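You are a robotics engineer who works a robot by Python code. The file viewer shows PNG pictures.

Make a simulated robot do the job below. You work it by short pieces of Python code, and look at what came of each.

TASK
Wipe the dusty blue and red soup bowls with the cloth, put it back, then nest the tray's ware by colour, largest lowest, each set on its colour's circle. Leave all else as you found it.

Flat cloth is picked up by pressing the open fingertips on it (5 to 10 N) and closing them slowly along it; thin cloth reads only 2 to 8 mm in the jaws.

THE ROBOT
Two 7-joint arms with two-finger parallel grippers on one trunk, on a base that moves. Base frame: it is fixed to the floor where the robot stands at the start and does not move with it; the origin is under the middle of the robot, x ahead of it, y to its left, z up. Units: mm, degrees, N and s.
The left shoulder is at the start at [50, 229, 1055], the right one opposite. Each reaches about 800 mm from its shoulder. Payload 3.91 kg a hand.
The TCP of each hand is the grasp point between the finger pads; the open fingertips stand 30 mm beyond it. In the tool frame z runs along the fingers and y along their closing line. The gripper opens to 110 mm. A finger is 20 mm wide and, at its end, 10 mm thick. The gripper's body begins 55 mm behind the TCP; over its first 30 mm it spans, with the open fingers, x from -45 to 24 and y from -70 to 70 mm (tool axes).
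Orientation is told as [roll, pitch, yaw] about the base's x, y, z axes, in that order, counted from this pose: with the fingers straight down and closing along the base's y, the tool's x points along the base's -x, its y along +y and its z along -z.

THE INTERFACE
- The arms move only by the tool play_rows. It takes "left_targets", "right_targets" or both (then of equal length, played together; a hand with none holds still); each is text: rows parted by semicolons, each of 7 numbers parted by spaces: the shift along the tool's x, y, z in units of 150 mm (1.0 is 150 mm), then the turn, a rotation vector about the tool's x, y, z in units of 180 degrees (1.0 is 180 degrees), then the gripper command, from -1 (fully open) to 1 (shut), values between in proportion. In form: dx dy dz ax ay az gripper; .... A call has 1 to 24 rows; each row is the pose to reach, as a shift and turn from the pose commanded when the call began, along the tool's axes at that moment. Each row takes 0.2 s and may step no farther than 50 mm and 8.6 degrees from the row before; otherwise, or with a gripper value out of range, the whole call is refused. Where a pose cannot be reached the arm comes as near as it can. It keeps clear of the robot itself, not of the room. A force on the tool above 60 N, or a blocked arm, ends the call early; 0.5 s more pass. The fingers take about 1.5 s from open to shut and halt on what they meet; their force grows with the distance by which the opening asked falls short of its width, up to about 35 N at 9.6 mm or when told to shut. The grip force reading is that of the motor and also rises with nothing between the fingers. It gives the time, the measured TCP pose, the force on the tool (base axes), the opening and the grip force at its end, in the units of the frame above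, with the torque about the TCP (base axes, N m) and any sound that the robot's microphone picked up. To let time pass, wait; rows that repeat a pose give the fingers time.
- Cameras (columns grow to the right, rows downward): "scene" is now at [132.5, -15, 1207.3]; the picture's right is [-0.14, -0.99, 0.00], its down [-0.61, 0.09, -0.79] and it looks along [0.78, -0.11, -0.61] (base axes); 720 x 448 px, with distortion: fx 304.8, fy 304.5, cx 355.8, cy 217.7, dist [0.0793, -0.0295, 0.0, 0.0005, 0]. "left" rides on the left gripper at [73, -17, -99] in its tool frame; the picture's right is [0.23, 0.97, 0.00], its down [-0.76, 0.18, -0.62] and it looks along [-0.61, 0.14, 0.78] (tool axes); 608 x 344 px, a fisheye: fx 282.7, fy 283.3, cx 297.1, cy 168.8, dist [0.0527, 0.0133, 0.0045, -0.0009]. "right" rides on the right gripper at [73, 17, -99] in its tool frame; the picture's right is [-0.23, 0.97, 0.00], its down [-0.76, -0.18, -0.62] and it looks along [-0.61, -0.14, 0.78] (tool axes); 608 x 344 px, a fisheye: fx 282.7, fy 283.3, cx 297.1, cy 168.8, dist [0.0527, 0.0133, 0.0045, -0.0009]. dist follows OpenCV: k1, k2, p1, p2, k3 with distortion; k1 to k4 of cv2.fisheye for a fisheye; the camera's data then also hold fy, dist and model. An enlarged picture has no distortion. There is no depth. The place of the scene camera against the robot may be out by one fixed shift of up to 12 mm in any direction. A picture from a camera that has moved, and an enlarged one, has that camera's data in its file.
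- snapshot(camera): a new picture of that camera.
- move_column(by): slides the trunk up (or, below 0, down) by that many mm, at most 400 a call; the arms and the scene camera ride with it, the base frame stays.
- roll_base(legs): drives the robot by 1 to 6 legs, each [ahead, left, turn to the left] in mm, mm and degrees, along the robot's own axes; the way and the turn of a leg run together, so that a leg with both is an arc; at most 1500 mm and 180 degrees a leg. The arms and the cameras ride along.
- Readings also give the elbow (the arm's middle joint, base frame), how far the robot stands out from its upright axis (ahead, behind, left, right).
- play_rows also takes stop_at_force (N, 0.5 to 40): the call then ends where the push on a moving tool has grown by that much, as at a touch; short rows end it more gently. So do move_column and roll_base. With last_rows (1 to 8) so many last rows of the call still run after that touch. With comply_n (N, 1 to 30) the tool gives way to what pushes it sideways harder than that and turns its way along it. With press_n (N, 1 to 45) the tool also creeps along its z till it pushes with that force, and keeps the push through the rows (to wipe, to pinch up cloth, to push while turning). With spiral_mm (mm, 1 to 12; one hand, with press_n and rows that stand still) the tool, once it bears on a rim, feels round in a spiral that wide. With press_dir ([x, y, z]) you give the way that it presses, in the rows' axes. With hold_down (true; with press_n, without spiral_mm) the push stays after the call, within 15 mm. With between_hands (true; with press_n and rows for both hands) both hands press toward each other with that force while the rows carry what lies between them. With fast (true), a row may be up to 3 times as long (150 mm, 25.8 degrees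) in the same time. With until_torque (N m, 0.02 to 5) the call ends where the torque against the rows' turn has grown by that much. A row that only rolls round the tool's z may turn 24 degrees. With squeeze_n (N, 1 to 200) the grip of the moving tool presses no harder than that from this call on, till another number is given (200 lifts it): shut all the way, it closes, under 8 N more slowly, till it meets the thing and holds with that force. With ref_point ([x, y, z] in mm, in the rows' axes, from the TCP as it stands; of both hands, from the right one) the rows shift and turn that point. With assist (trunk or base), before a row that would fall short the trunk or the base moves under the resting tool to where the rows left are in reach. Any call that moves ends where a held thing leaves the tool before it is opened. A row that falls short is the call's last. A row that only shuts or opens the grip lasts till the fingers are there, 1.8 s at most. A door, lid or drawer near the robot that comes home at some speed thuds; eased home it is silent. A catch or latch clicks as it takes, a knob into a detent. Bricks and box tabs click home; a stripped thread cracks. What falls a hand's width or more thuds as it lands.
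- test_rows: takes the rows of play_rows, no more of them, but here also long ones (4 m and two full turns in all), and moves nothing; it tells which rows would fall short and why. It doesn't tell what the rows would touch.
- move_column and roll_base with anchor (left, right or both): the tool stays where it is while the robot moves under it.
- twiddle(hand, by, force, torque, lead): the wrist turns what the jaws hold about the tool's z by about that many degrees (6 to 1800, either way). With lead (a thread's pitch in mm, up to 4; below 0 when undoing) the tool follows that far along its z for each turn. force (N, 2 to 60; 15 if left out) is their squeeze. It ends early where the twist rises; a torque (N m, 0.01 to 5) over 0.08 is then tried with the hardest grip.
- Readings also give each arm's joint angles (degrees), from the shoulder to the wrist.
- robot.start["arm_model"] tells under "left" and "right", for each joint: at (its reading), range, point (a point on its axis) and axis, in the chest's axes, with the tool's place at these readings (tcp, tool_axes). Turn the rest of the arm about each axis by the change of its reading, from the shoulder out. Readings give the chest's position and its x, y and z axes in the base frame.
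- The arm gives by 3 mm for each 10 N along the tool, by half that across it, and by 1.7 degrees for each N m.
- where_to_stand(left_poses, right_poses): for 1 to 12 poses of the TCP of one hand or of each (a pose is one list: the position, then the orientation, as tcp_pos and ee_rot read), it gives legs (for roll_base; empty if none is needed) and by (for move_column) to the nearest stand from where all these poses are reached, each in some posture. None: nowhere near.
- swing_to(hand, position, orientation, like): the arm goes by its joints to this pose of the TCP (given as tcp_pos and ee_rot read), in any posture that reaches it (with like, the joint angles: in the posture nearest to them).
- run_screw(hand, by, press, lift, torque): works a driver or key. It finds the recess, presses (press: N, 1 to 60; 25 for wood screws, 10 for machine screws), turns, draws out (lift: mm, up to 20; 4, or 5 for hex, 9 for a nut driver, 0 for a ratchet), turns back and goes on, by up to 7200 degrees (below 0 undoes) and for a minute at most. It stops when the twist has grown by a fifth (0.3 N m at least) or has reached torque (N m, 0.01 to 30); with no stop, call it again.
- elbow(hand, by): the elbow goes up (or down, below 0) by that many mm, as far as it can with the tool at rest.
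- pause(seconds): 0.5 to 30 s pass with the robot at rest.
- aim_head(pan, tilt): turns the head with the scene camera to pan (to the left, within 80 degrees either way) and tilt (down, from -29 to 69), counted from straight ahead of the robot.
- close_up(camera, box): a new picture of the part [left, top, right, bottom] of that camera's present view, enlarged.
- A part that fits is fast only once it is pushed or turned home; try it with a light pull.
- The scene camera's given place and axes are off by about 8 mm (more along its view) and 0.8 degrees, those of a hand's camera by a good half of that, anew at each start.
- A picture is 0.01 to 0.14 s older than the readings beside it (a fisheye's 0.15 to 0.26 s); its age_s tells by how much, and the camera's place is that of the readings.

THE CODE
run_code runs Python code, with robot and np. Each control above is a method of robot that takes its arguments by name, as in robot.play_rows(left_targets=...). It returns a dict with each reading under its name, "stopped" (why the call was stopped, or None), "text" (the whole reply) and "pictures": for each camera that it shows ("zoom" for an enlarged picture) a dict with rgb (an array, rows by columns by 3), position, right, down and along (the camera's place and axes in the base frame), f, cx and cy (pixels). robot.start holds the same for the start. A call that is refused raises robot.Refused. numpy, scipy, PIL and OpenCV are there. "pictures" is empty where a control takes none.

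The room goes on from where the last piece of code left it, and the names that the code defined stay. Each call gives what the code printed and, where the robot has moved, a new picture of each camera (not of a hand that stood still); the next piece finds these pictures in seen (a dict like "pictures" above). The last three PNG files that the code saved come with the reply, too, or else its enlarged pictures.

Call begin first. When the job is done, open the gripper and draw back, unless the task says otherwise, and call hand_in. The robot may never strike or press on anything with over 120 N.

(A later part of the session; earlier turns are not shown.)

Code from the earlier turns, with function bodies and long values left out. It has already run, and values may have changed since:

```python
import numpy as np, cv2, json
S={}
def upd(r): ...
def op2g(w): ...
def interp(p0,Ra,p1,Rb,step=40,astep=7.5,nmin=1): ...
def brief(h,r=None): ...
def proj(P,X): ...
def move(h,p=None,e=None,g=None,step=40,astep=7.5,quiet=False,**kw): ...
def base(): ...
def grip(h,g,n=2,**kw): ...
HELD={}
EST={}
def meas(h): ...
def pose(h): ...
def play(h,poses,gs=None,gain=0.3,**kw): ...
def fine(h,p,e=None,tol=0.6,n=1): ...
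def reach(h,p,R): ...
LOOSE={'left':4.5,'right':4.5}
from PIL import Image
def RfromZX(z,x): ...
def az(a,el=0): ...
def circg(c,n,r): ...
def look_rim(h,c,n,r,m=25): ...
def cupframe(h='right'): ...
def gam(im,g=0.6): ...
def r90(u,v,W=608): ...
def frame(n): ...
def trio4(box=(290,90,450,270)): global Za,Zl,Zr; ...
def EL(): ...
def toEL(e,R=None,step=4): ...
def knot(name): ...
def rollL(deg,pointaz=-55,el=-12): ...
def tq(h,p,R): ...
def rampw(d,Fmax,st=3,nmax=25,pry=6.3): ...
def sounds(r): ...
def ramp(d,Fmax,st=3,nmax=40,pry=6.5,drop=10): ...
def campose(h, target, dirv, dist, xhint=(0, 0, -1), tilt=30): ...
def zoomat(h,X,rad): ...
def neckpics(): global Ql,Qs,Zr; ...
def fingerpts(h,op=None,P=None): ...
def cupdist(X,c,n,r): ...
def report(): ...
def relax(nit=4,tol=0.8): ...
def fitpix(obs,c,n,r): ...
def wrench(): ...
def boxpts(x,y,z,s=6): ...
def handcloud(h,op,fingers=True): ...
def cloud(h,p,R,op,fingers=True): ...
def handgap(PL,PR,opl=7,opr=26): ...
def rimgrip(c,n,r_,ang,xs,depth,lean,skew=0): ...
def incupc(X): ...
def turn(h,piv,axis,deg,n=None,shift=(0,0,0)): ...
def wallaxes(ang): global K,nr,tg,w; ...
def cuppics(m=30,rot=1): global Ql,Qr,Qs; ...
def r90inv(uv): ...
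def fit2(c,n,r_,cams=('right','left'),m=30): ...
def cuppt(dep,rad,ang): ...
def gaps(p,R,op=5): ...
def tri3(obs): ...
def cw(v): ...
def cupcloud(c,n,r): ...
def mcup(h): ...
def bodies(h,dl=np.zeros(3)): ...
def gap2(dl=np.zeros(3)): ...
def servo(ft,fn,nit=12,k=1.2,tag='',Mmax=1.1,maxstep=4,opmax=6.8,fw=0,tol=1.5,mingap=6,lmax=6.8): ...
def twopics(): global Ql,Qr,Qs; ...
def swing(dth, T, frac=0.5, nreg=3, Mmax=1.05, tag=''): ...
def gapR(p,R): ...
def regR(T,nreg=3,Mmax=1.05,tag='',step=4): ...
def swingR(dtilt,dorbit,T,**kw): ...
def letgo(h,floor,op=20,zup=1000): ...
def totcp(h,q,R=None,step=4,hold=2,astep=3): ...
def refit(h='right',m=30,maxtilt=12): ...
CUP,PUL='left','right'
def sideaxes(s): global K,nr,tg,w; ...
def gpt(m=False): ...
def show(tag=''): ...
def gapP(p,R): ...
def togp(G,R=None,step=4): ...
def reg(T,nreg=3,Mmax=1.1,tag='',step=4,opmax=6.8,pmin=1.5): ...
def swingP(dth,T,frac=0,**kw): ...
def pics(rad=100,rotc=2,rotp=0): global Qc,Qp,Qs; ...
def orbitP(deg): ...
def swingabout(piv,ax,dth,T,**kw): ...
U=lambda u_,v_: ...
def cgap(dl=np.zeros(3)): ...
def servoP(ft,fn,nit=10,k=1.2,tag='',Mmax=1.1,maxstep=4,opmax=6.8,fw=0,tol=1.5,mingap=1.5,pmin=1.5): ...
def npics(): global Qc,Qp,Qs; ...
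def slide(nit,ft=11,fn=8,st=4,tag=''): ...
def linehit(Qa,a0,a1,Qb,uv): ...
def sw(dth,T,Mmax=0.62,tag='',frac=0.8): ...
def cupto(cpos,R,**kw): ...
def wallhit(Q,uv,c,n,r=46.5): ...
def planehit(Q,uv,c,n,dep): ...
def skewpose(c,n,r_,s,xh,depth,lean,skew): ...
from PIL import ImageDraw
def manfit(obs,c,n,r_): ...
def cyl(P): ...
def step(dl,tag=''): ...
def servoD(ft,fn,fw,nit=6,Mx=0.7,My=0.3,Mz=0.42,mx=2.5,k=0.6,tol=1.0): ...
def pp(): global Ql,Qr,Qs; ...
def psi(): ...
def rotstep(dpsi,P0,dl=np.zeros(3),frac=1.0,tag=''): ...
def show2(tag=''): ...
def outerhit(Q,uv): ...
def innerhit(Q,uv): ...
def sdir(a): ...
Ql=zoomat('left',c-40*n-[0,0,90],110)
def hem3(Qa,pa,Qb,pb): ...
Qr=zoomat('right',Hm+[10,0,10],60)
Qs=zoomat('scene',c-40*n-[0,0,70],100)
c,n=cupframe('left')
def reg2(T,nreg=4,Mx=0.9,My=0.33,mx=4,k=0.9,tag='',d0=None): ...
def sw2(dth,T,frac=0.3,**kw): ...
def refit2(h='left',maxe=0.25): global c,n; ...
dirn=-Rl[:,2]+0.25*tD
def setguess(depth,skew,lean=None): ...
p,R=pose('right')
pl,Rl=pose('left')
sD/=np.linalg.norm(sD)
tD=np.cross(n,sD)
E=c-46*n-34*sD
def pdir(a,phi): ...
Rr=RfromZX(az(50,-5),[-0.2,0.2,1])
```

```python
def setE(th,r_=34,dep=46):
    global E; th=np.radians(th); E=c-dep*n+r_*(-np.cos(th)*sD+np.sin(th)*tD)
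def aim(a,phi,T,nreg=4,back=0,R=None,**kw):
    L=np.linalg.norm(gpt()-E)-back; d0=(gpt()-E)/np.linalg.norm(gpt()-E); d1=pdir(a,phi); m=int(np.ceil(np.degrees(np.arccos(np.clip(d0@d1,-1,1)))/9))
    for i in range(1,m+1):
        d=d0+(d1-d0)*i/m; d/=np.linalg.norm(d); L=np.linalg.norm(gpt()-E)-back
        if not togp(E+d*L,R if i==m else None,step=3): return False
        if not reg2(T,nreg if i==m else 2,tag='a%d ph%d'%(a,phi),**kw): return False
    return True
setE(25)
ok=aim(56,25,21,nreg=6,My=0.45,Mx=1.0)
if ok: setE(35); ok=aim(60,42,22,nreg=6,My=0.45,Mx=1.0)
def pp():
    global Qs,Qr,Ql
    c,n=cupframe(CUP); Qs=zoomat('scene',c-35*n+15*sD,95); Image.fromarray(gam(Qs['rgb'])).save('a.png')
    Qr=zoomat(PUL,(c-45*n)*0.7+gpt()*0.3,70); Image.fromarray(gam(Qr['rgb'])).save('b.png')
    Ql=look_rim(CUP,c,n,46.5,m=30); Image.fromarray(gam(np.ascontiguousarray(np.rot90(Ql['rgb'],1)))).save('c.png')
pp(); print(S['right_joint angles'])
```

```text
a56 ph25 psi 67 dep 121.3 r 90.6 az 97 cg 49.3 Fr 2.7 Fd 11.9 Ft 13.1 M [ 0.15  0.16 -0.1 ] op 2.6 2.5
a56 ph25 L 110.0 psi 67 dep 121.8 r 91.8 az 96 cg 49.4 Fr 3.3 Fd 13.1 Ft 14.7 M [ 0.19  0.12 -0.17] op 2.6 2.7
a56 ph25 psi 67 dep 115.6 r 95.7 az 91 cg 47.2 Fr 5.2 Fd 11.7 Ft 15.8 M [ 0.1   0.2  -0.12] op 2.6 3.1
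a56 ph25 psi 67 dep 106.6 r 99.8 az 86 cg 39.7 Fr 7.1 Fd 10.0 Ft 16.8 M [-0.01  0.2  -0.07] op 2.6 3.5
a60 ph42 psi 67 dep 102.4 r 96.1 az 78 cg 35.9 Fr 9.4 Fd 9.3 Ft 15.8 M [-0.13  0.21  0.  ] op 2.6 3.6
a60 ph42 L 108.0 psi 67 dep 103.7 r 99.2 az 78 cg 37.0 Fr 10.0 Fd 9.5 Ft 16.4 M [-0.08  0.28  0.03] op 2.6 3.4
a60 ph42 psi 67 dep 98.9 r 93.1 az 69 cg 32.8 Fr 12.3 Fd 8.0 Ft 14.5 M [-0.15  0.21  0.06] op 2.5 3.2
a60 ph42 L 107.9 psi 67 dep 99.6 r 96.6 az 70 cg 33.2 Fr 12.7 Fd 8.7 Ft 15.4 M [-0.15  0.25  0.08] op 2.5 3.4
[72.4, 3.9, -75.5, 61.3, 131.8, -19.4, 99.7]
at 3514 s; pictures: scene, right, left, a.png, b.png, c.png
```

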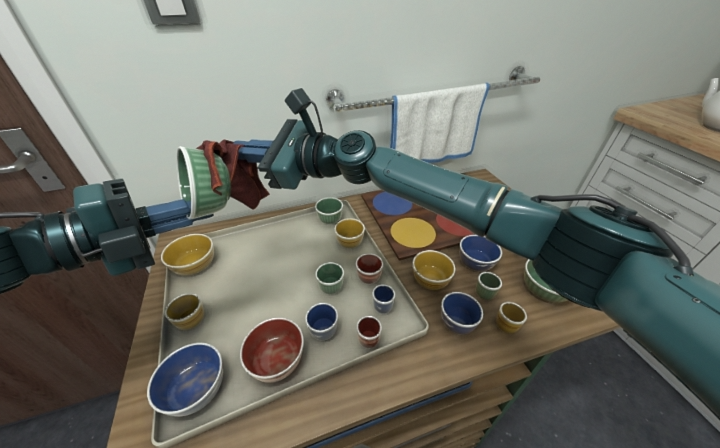

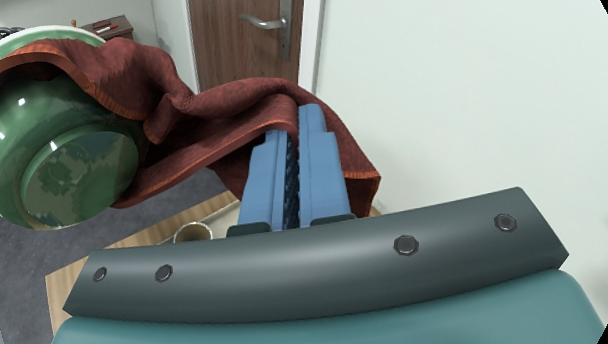

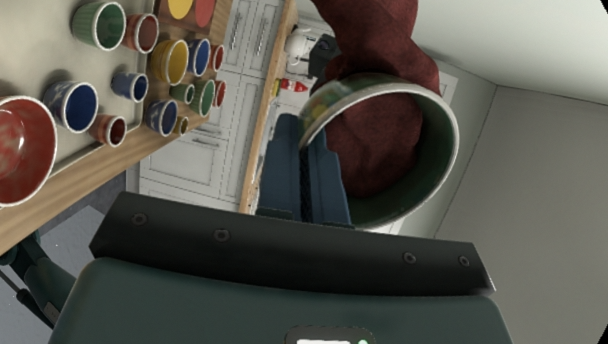

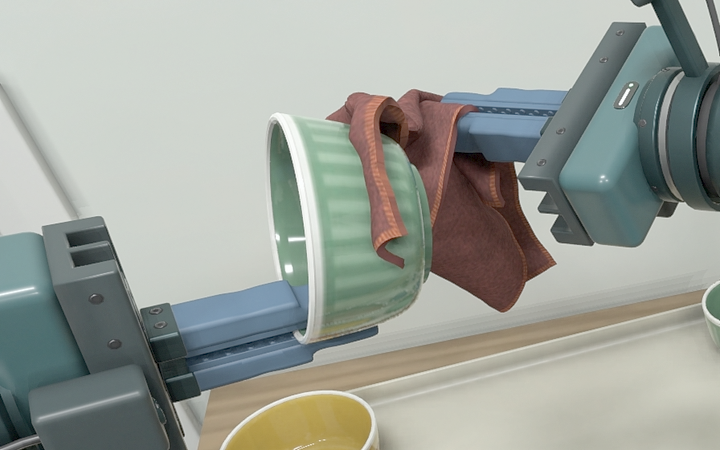

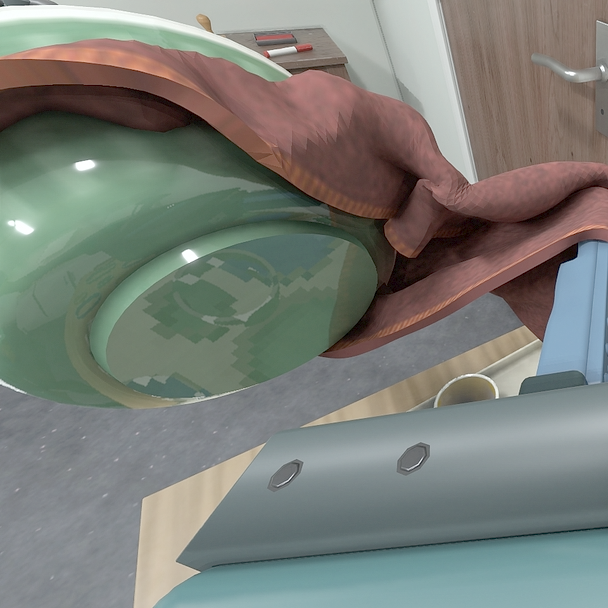

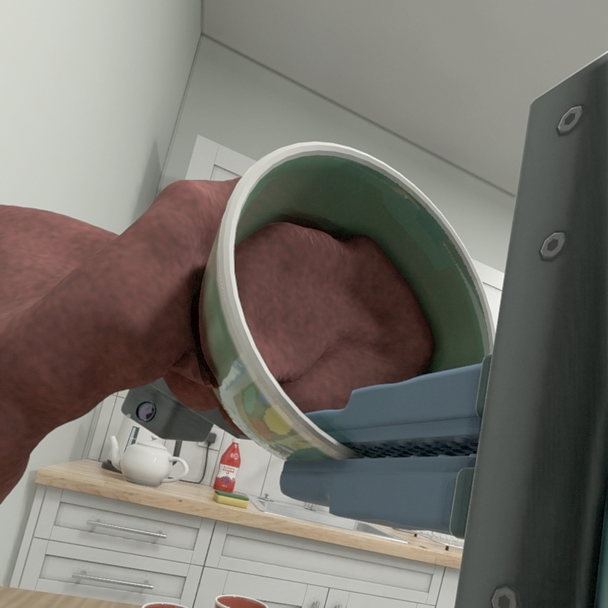

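```python
setE(50); reg2(12,3,mx=5)
te=(E-gpt())/np.linalg.norm(E-gpt()); zz=az(82,-12); xx=te*0.8+np.array([-0.2,0,0.55]); Rr=RfromZX(zz,xx); print(te,Rr[:,0],Rr[:,1]@te,Rr[:,2]@te)
togp(gpt()+te*3,Rr,step=3); show2()
ok=aim(64,55,20,nreg=6,My=0.45,Mx=1.0)
if ok: ok=reg2(27,7,My=0.45,Mx=1.0,mx=3.5)
pp(); print(S['right_joint angles'])
```

```text
psi 67 dep 99.6 r 96.6 az 70 cg 33.2 Fr 12.7 Fd 8.8 Ft 15.2 M [-0.2   0.22  0.05] op 2.5 3.4
 L 95.9 psi 67 dep 98.7 r 91.4 az 70 cg 32.7 Fr 10.6 Fd 7.0 Ft 12.4 M [-0.18  0.2   0.07] op 2.5 3.0
 L 93.9 psi 67 dep 98.1 r 90.1 az 71 cg 31.2 Fr 8.9 Fd 6.1 Ft 10.7 M [-0.11  0.16  0.03] op 2.5 2.8
 L 91.5 psi 67 dep 97.6 r 87.5 az 71 cg 30.1 Fr 7.6 Fd 4.8 Ft 9.3 M [-0.15  0.19  0.07] op 2.5 2.8
[-0.77  0.55 -0.33] [-0.91  0.21  0.36] -0.5271171637017145 0.49359149672524943
SHORT/STOP None ['right hand out of reach, approached as far as the arm can: row 18 (row 18: the arm is stretched; short by 3.0 mm and 4.0 degrees)']
 psi 64 dep 97.9 r 87.8 az 70 cg 37.3 Fr 3.6 Fd 3.4 Ft 4.3 M [-0.06  0.06  0.01] op 2.5 2.3
a64 ph55 psi 64 dep 92.9 r 87.3 az 64 cg 33.9 Fr 4.4 Fd 3.0 Ft 4.2 M [-0.05  0.07  0.02] op 2.5 2.3
a64 ph55 L 95.2 psi 64 dep 95.9 r 91.3 az 64 cg 37.6 Fr 6.6 Fd 4.4 Ft 6.2 M [-0.11  0.13  0.08] op 2.5 2.3
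a64 ph55 L 98.5 psi 64 dep 96.2 r 92.4 az 63 cg 36.8 Fr 8.3 Fd 5.2 Ft 7.8 M [-0.16  0.16  0.06] op 2.5 2.6
a64 ph55 psi 64 dep 90.0 r 90.4 az 57 cg 34.3 Fr 9.3 Fd 4.1 Ft 6.7 M [-0.2   0.11  0.1 ] op 2.5 2.6
a64 ph55 L 100.7 psi 64 dep 89.6 r 95.3 az 57 cg 35.7 Fr 11.5 Fd 5.6 Ft 8.9 M [-0.24  0.15  0.06] op 2.2 2.4
a64 ph55 L 104.1 psi 64 dep 92.8 r 97.4 az 57 cg 37.5 Fr 13.8 Fd 6.3 Ft 10.8 M [-0.28  0.25  0.11] op 2.8 2.5
a64 ph55 L 104.2 psi 64 dep 90.6 r 98.4 az 57 cg 36.4 Fr 14.2 Fd 6.5 Ft 11.5 M [-0.32  0.2   0.08] op 2.8 2.5
 psi 64 dep 90.5 r 98.4 az 57 cg 36.4 Fr 14.6 Fd 6.5 Ft 11.2 M [-0.33  0.24  0.09] op 2.8 2.5
 L 105.2 psi 64 dep 91.4 r 98.2 az 56 cg 36.3 Fr 15.8 Fd 7.3 Ft 12.3 M [-0.32  0.23  0.15] op 2.8 2.6
STOP/SHORT time_s: 3542.7
left_tcp_pos: [690.0, 11.2, 1085.8]
left_ee_rot: [83.2, 0.8, -164.3]
left_force: [14.9, -9.6, 10.1]
left_torque: [-0.46, -0.32, 0.35]
left_opening: 2.8
left_grasp_force: 35.1
left_joint
[82.8, -18.9, -49.8, 6.8, 129.1, -71.9, 34.3]
at 3543 s; pictures: scene, right, a.png, b.png, c.png
```

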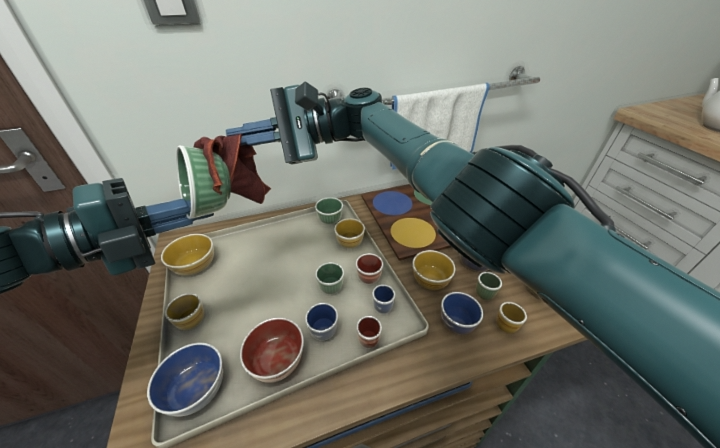

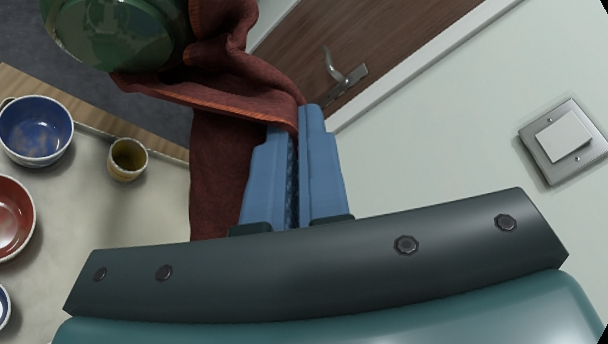

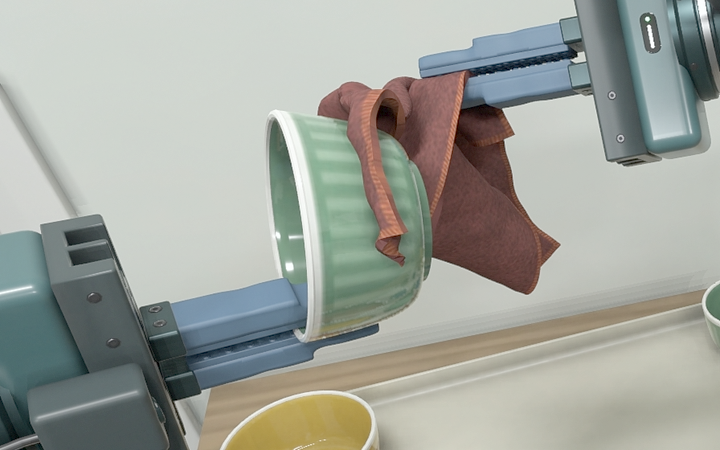

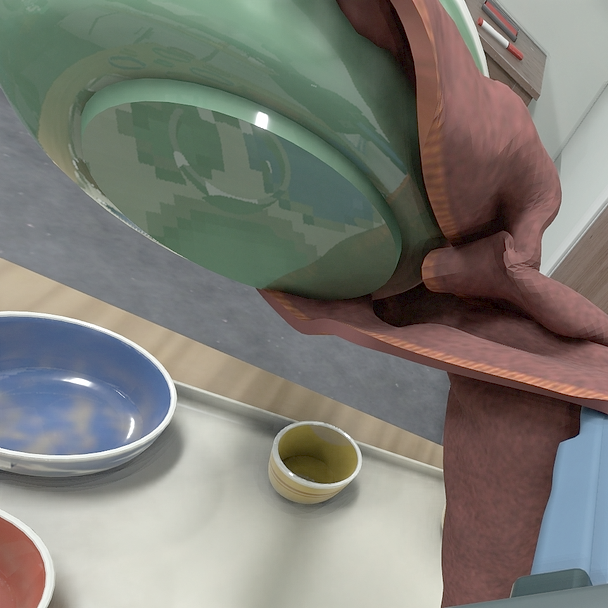

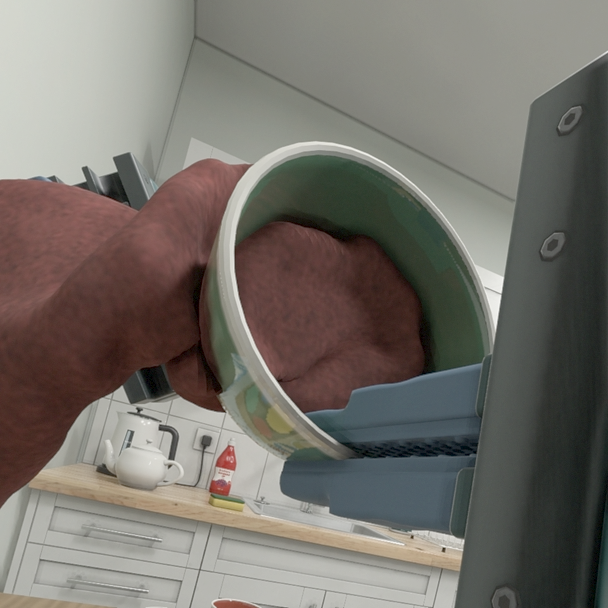

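```python
EST['right']=meas('right'); te=(E-gpt())/np.linalg.norm(E-gpt()); togp(gpt()+te*28,step=3); show2()
pl0,pr0=meas('left')[0],meas('right')[0]
r=upd(robot.roll_base(legs=[[0,0,16]],anchor='both')); EST.clear(); print(r['stopped'],base(),meas('left')[0]-pl0,meas('right')[0]-pr0,S['left_joint angles'],S['right_joint angles'])
refit2(); pl,Rl=pose('left'); sD=c-pl; sD-=n*(sD@n); sD/=np.linalg.norm(sD); tD=np.cross(n,sD); sideaxes(sD); setE(60); show2()
print(reach('right',*pose('right')),reach('left',*pose('left')))
```

```text
psi 64 dep 83.3 r 81.8 az 59 cg 28.8 Fr 2.0 Fd 0.8 Ft 1.1 M [0.   0.06 0.03] op 2.6 2.5
None [167.1 -54.6  -4. ] [-1.4  3.8  1.5] [-1.4  3.   0.5] [74.0, 56.8, -89.3, 101.4, -7.8, 24.9, -7.8] [63.2, 20.1, -51.4, 68.0, 121.3, -48.8, 60.6]
refit shift 2.2 tilt 1.0 51 0.04
tip dep 35.5 r 39.1 az 177 skew 3.0
 psi 65 dep 81.8 r 78.3 az 61 cg 26.7 Fr 1.0 Fd 0.6 Ft 1.2 M [-0.02  0.01  0.01] op 2.6 2.5
526.7142965942083 416.14608684938173
at 3551 s; pictures: scene, right, left, 4377_zoom.png
```

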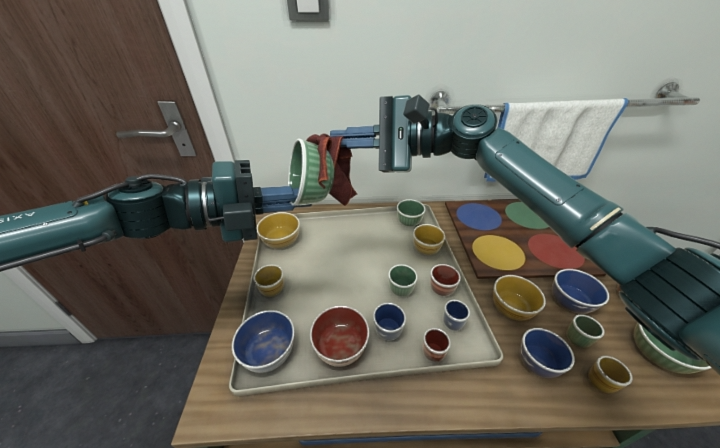

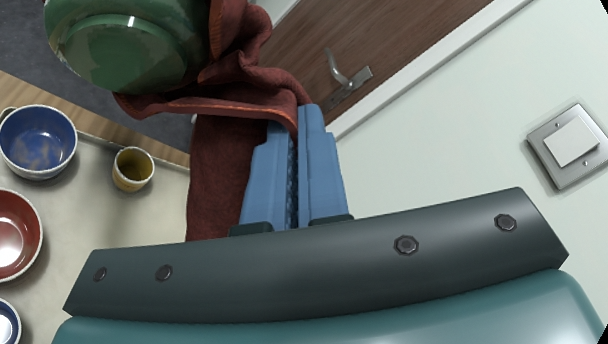

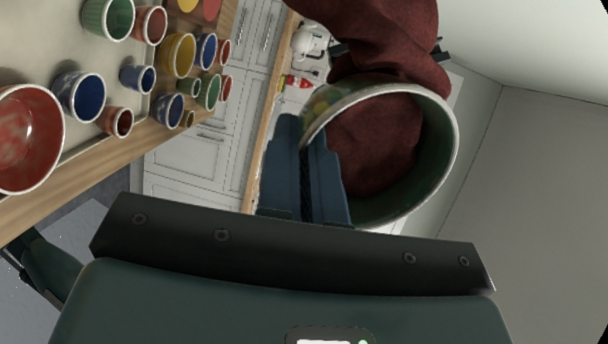

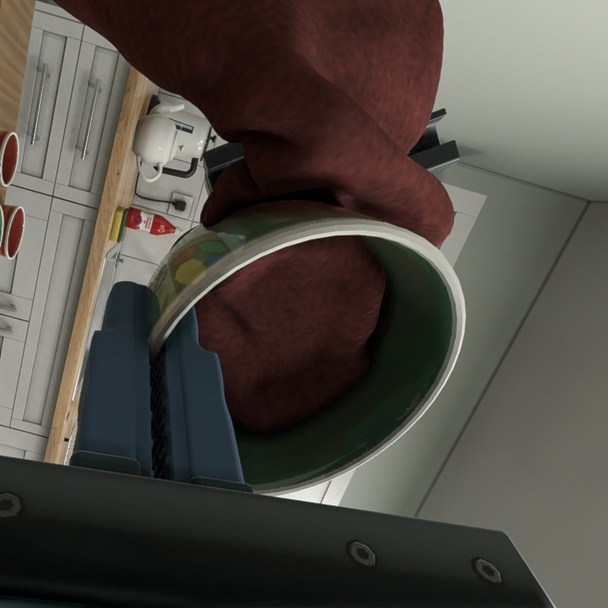

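```python
togp(E+pdir(60,55)*88,step=4)
ok=reg2(20,7,My=0.45,Mx=1.0,mx=5) and reg2(26,5,My=0.45,Mx=1.0,mx=3.5) and reg2(31,6,My=0.45,Mx=1.0,mx=3.5)
pp()
```

```text
psi 65 dep 88.3 r 83.0 az 60 cg 30.7 Fr 5.7 Fd 2.9 Ft 4.3 M [-0.12  0.11  0.07] op 2.6 2.5
 L 87.9 psi 65 dep 90.5 r 86.3 az 59 cg 32.0 Fr 8.6 Fd 4.1 Ft 6.4 M [-0.16  0.09  0.1 ] op 2.6 2.7
 L 90.3 psi 65 dep 89.2 r 89.6 az 58 cg 32.6 Fr 10.7 Fd 5.1 Ft 8.1 M [-0.27  0.21  0.1 ] op 2.6 2.6
 L 92.9 psi 65 dep 90.6 r 92.4 az 59 cg 34.5 Fr 13.5 Fd 6.4 Ft 9.9 M [-0.3   0.19  0.1 ] op 2.7 2.7
 L 94.1 psi 65 dep 91.0 r 92.8 az 58 cg 34.6 Fr 14.2 Fd 7.1 Ft 10.8 M [-0.3   0.22  0.15] op 2.7 2.7
 psi 65 dep 91.0 r 92.8 az 58 cg 34.6 Fr 14.2 Fd 6.9 Ft 10.6 M [-0.32  0.23  0.1 ] op 2.7 2.7
 L 95.3 psi 65 dep 91.2 r 94.3 az 58 cg 34.0 Fr 16.2 Fd 8.1 Ft 12.1 M [-0.36  0.17  0.11] op 2.7 2.8
 L 99.2 psi 65 dep 93.1 r 97.3 az 57 cg 35.0 Fr 18.2 Fd 8.8 Ft 13.6 M [-0.36  0.29  0.13] op 2.7 2.8
 L 99.6 psi 65 dep 92.9 r 97.6 az 57 cg 34.7 Fr 18.6 Fd 9.2 Ft 14.3 M [-0.37  0.27  0.14] op 2.7 3.2
 psi 65 dep 92.9 r 97.6 az 57 cg 34.7 Fr 18.5 Fd 9.3 Ft 14.3 M [-0.4   0.29  0.17] op 2.7 3.2
 L 101.4 psi 65 dep 92.7 r 100.6 az 58 cg 37.8 Fr 20.2 Fd 9.9 Ft 15.7 M [-0.4   0.34  0.14] op 2.7 2.9
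 L 103.1 psi 65 dep 93.8 r 102.4 az 58 cg 38.0 Fr 21.8 Fd 11.3 Ft 17.3 M [-0.48  0.31  0.13] op 2.7 3.2
at 3570 s; pictures: scene, right, left, a.png, b.png, c.png
```

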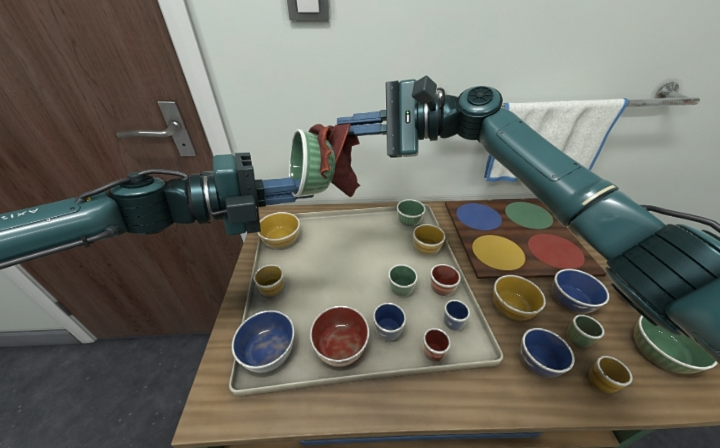

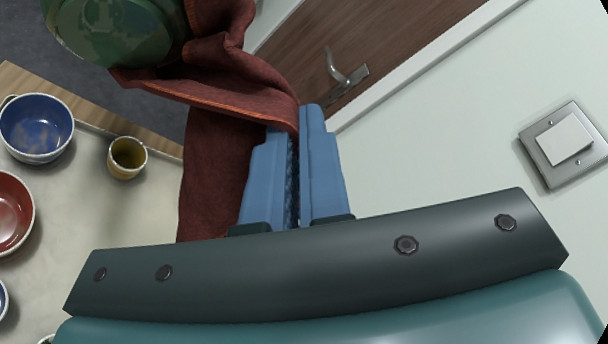

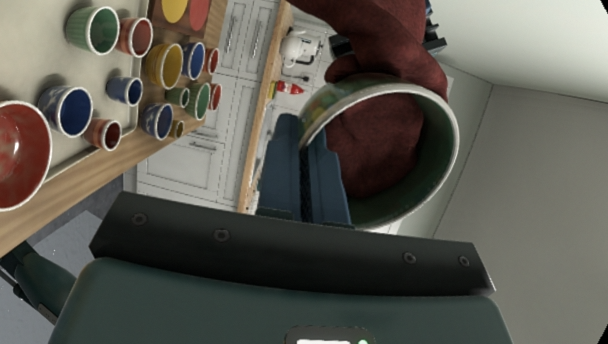

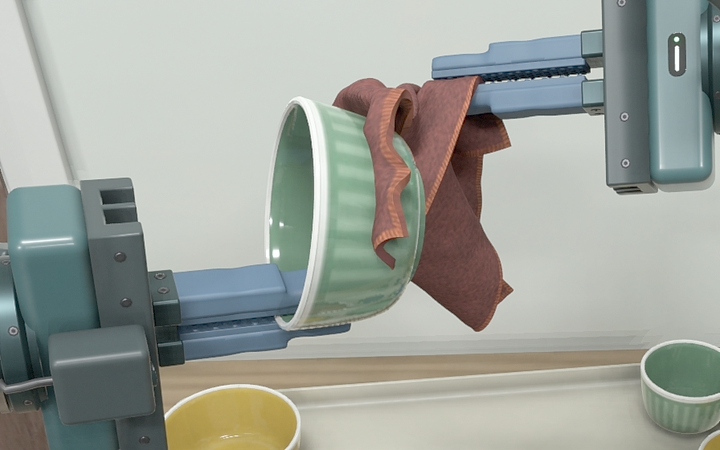

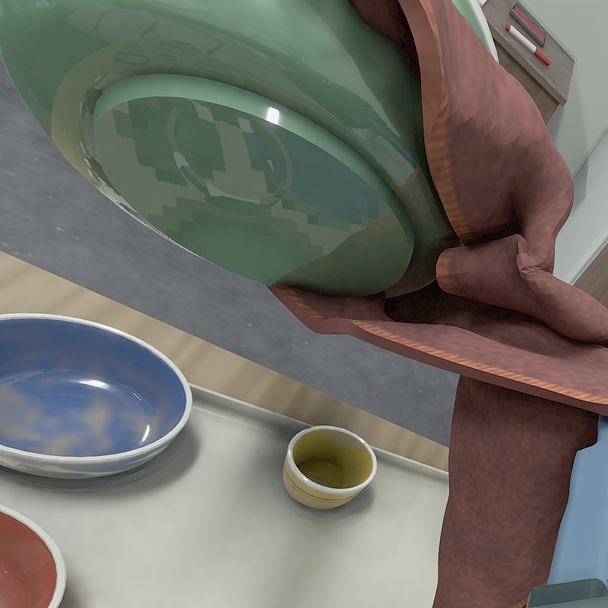

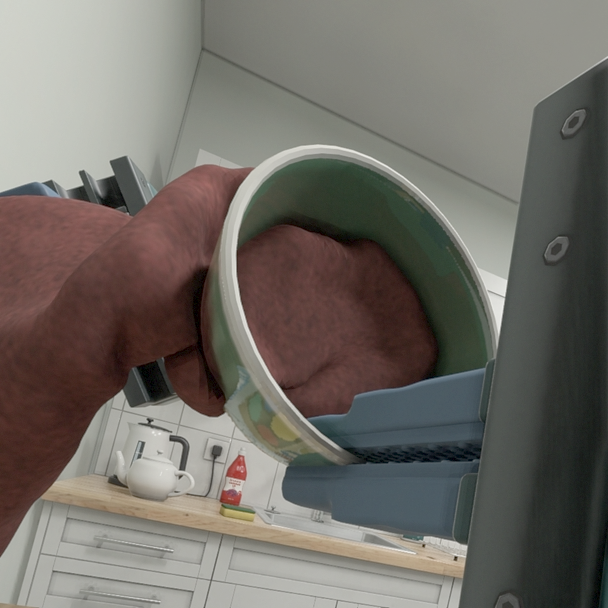

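```python
import io,contextlib
def quiet(fn,*a,**k):
    b=io.StringIO()
    with contextlib.redirect_stdout(b): r=fn(*a,**k)
    ls=b.getvalue().strip().split('\n'); print('\n'.join([l for l in ls[:-1] if 'SHORT' in l or 'STOP' in l or 'near' in l]+ls[-2:] if ls[-1]=='limit' else ls[-1:])); return r
setE(55,30,48)
for a,phi,T in [(62,75,28),(62,92,27),(48,75,30),(40,55,30),(50,35,26),(68,60,28),(72,80,26)]:
    ok=quiet(aim,a,phi,T,nreg=4,My=0.48,Mx=1.05,mx=4)
    print('   L %.1f'%np.linalg.norm(gpt(True)-E))
    if not ok: quiet(reg2,18,3,Mx=9,My=9,mx=5)
pp()
```

```text
a62 ph75 psi 65 dep 98.5 r 87.8 az 35 cg 29.6 Fr 24.3 Fd 10.8 Ft 6.5 M [-0.55 -0.06  0.34] op 2.7 3.1
   L 105.5
a62 ph92 psi 65 dep 100.1 r 77.5 az 15 cg 30.6 Fr 24.8 Fd 10.2 Ft -0.7 M [-0.57 -0.32  0.49] op 2.7 2.7
   L 105.8
a48 ph75 psi 65 dep 121.1 r 74.4 az 38 cg 46.5 Fr 22.1 Fd 18.5 Ft 6.9 M [-0.35 -0.1   0.23] op 2.7 2.6
   L 107.6
a40 ph55 psi 65 dep 129.9 r 75.9 az 60 cg 52.9 Fr 16.7 Fd 21.3 Ft 12.7 M [-0.09  0.01  0.07] op 2.8 2.6
   L 107.0
a50 ph35 L 105.4 psi 65 dep 114.1 r 97.5 az 74 cg 45.3 Fr 12.6 Fd 15.3 Ft 18.4 M [-0.08  0.31 -0.06] op 2.8 2.7
   L 105.5
a68 ph60 L 104.1 psi 65 dep 88.3 r 99.2 az 50 cg 33.2 Fr 22.4 Fd 8.0 Ft 13.4 M [-0.53  0.25  0.23] op 2.8 3.2
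   L 104.2
a72 ph80 psi 65 dep 81.7 r 91.6 az 29 cg 25.2 Fr 25.4 Fd 5.6 Ft 4.3 M [-0.74 -0.02  0.47] op 2.9 3.2
   L 105.0
at 3633 s; pictures: scene, right, left, a.png, b.png, c.png
```

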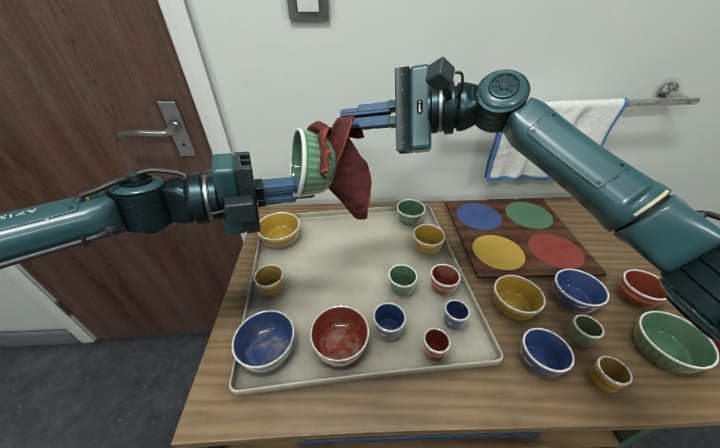

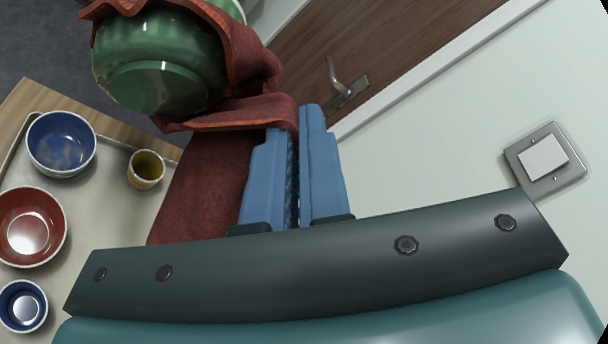

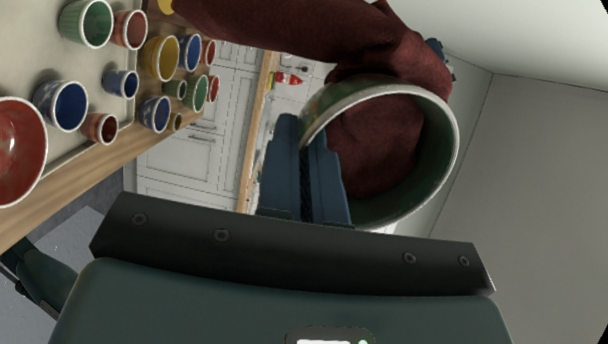

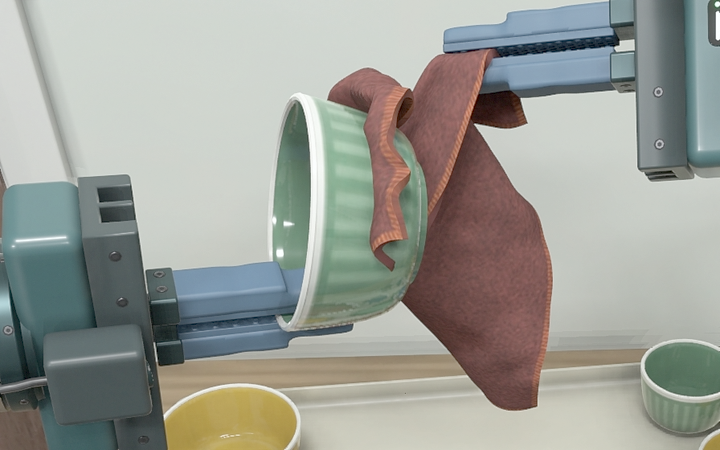

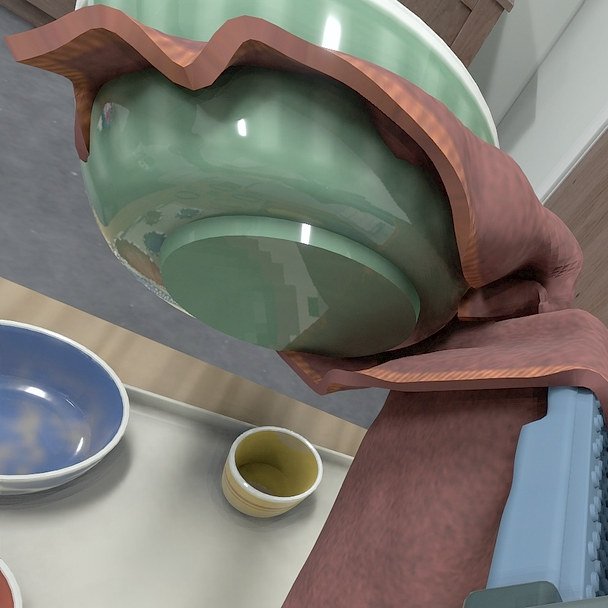

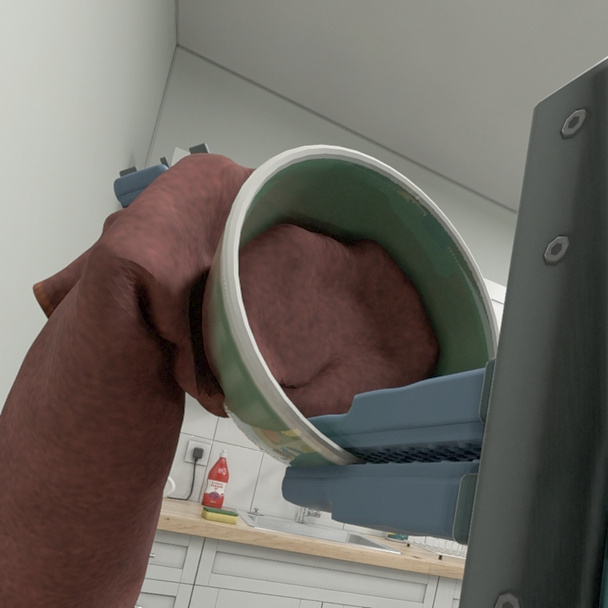

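```python
te=(E-gpt())/np.linalg.norm(E-gpt()); togp(gpt()+te*35,step=3); togp(E+pdir(45,20)*62,step=4); show2()
LOOSE['left']=7; LOOSE['right']=4.5
for h in ['left','right']: EST[h]=meas(h)
grip('right',op2g(30),n=3); pr,Rr=pose('right'); r=move('right',pr-Rr[:,2]*70,Rr,step=8)
pl,Rl=pose('left'); r=move('left',pl+[-25,0,-50],Rl,step=8); refit2()
pl,Rl=pose('left'); sD=c-pl; sD-=n*(sD@n); sD/=np.linalg.norm(sD); tD=np.cross(n,sD); sideaxes(sD)
def sdir(a): return np.cos(np.radians(a))*sD+np.sin(np.radians(a))*tD
s_=sdir(-22); R=RfromZX(-s_+0.15*n,-np.cross(n,s_)); t=c-25*n+s_*(47+30+45)
r=move('right',[700,-170,1190],RfromZX(az(85,-45),[-1,0,0.1]),step=20); r=move('right',t,R,step=15); print(S['right_joint angles'])
upd(robot.pause(seconds=0.5))
Qs=zoomat('scene',c-25*n+35*s_,65); Image.fromarray(gam(Qs['rgb'])).save('a.png')
Qr=zoomat('right',c-25*n+45*s_,60); Image.fromarray(gam(Qr['rgb'])).save('b.png')
Ql=look_rim('left',c,n,46.5,m=30); Image.fromarray(gam(np.ascontiguousarray(np.rot90(Ql['rgb'],1)))).save('c.png')
```

```text
psi 65 dep 91.7 r 67.5 az 92 cg 27.0 Fr -0.8 Fd -0.2 Ft 0.3 M [ 0.05 -0.01 -0.01] op 2.7 2.2
right p=[750.4, -143.4, 1099.9] rot=[80.9, 33.8, -20.4] F=[-0.9, -0.7, -0.5] open=30.6 gf=0.1
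left p=[660.5, 14.0, 1029.0] rot=[81.8, 0.1, -164.8] F=[-0.2, 0.7, -2.0] open=2.7 gf=35.3
refit shift 1.2 tilt 0.5 53 0.07
tip dep 36.6 r 38.0 az 179 skew 2.8
right p=[701.1, -170.4, 1189.7] rot=[44.8, 0.4, -5.3] F=[0.6, 0.0, -0.5] open=30.6 gf=0.1
right p=[633.1, -55.8, 1173.3] rot=[27.7, -18.5, 5.7] F=[0.4, -0.9, -0.6] open=30.6 gf=0.0
[89.7, 23.1, -68.5, 98.7, 88.8, -78.5, 61.5]
at 3653 s; pictures: scene, right, left, a.png, b.png, c.png
```

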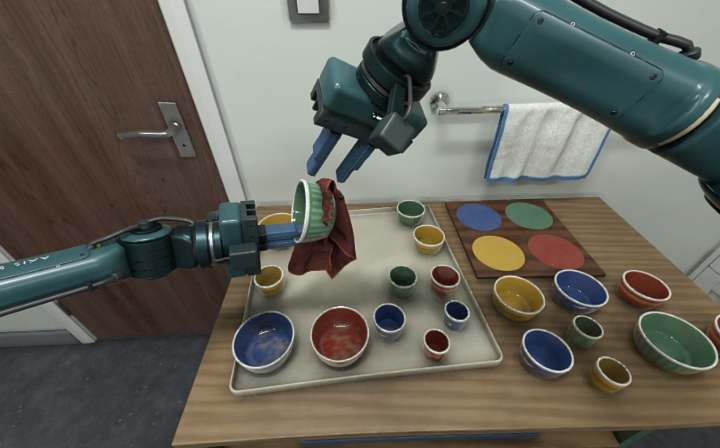

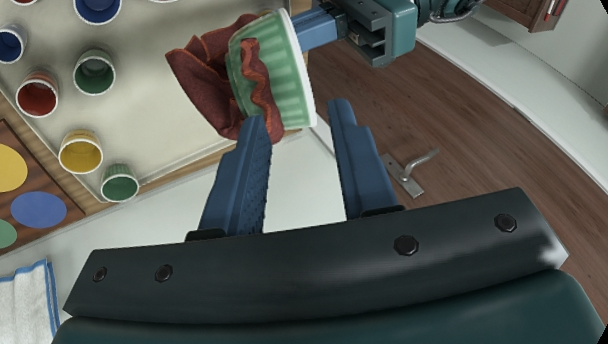

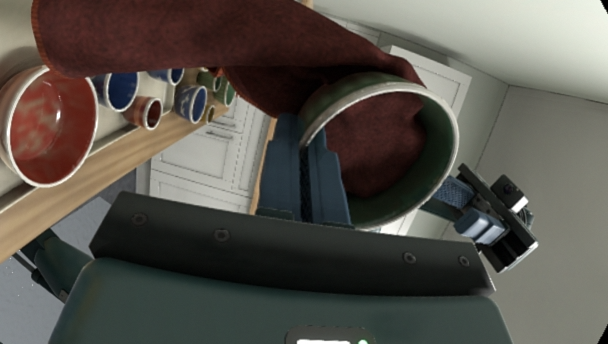

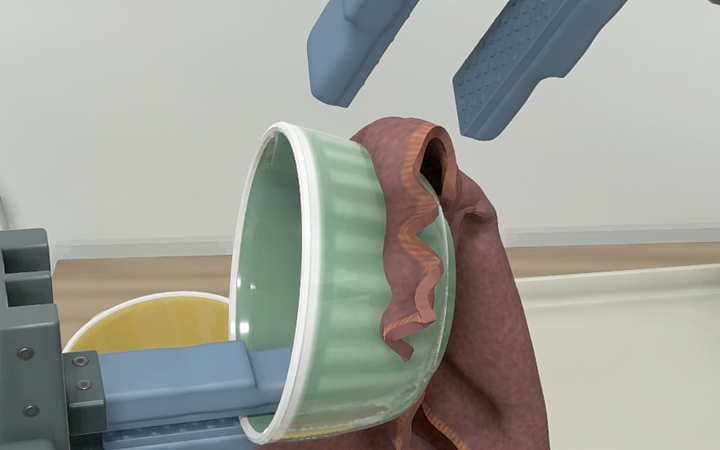

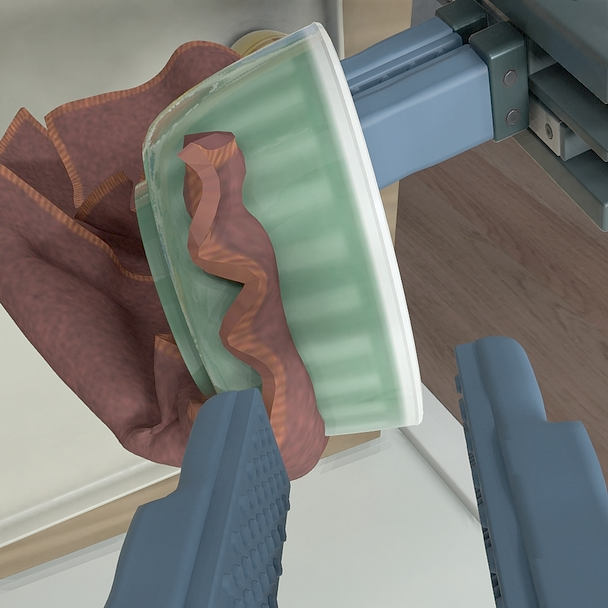

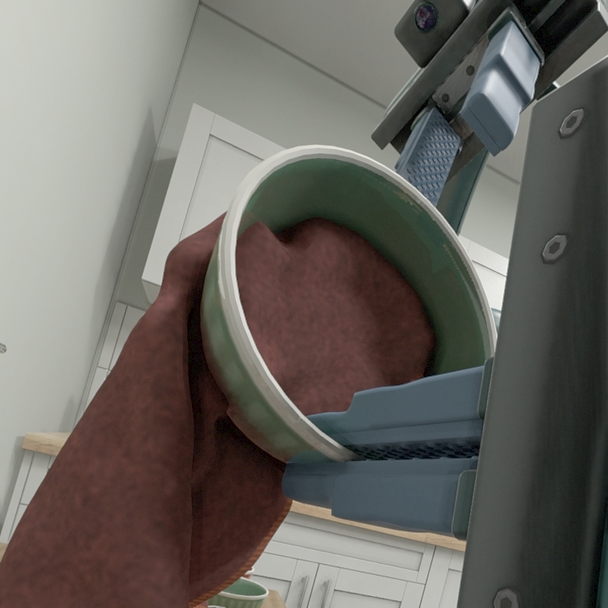

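```python
for a,b in [((434,318),(183,155)),((438,265),(195,252)),((405,230),(257,278)),((436,197),(226,335)),((410,170),(268,375)),((424,130),(278,425))]:
    X_,res=tri3([(Qs,a),(Qr,b)]); print(X_,res,cyl(X_))
print(outerhit(Qs,(408,358)),outerhit(Qs,(383,265)),outerhit(Qs,(385,195)),outerhit(Qr,(325,425)),outerhit(Qr,(285,310)))
Z=Image.fromarray(gam(Qr['rgb'])); dr=ImageDraw.Draw(Z)
for u,v in proj(Qr,circg(c,n,48)): dr.ellipse([u-1,v-1,u+1,v+1],fill=(255,0,0))
Z.save('b.png')
Qs3=zoomat('scene',c-40*n-50*sD,70); Image.fromarray(gam(Qs3['rgb'])).save('a.png')
```

```text
[ 624.17  -47.07 1089.13] [0.5, 0.5] dep 39.2 r 58.3 az -61
[ 641.42  -48.68 1093.65] [0.8, 0.8] dep 42.8 r 49.3 az -44
[ 643.87  -40.22 1104.22] [1.0, 1.0] dep 32.1 r 52.8 az -35
[ 650.94  -49.48 1109.5 ] [1.5, 1.5] dep 40.5 r 57.7 az -27
[ 663.35  -41.92 1110.41] [1.3, 1.3] dep 35.7 r 52.9 az -13
[ 665.37  -46.25 1122.68] [0.9, 0.9] dep 36.3 r 65.7 az -10
dep 38.7 r 41.2 az -80 dep 27.5 r 44.4 az -44 dep 29.6 r 44.3 az -15 dep 28.6 r 44.4 az 32 dep 29.6 r 44.2 az -25
at 3653 s; pictures: b.png, a.png
```

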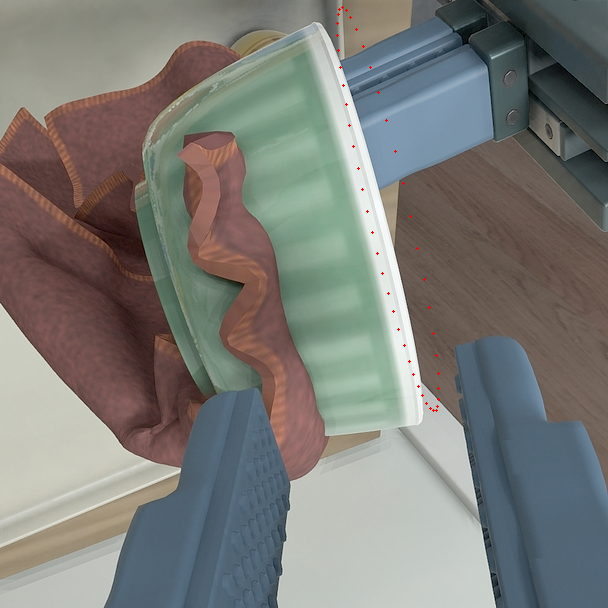

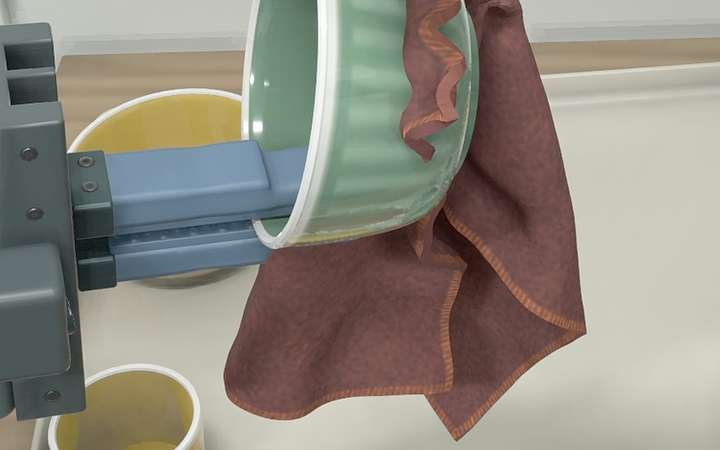

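```python
s_=sdir(-6); nr_=s_-0.12*n; nr_/=np.linalg.norm(nr_); R=RfromZX(-nr_,-np.cross(n,s_))
tipP=c-33*n+46*s_; t=tipP-30*R[:,2]
r=move('right',t-R[:,2]*32,R,g=op2g(26),step=10); fine('right',t-R[:,2]*32,R)
p,Rn=pose('right'); r=play('right',interp(p,Rn,t,R,step=2.5),stop_at_force=2.5); brief('right',r); print(cyl(pose('right')[0]+30*R[:,2]))
Qs=zoomat('scene',c-25*n+40*s_,55); Image.fromarray(gam(Qs['rgb'])).save('a.png')
Qr=zoomat('right',c-28*n+48*s_,45); Image.fromarray(gam(Qr['rgb'])).save('b.png')
```

```text
right p=[670.8, -63.4, 1161.0] rot=[25.1, -3.8, 11.1] F=[0.3, -0.5, -0.2] open=26.4 gf=0.1
right p=[669.6, -48.8, 1133.2] rot=[25.1, -3.8, 11.0] F=[-0.3, 0.4, -0.8] open=26.4 gf=0.0
dep 32.9 r 46.2 az -6
at 3657 s; pictures: scene, right, a.png, b.png
```

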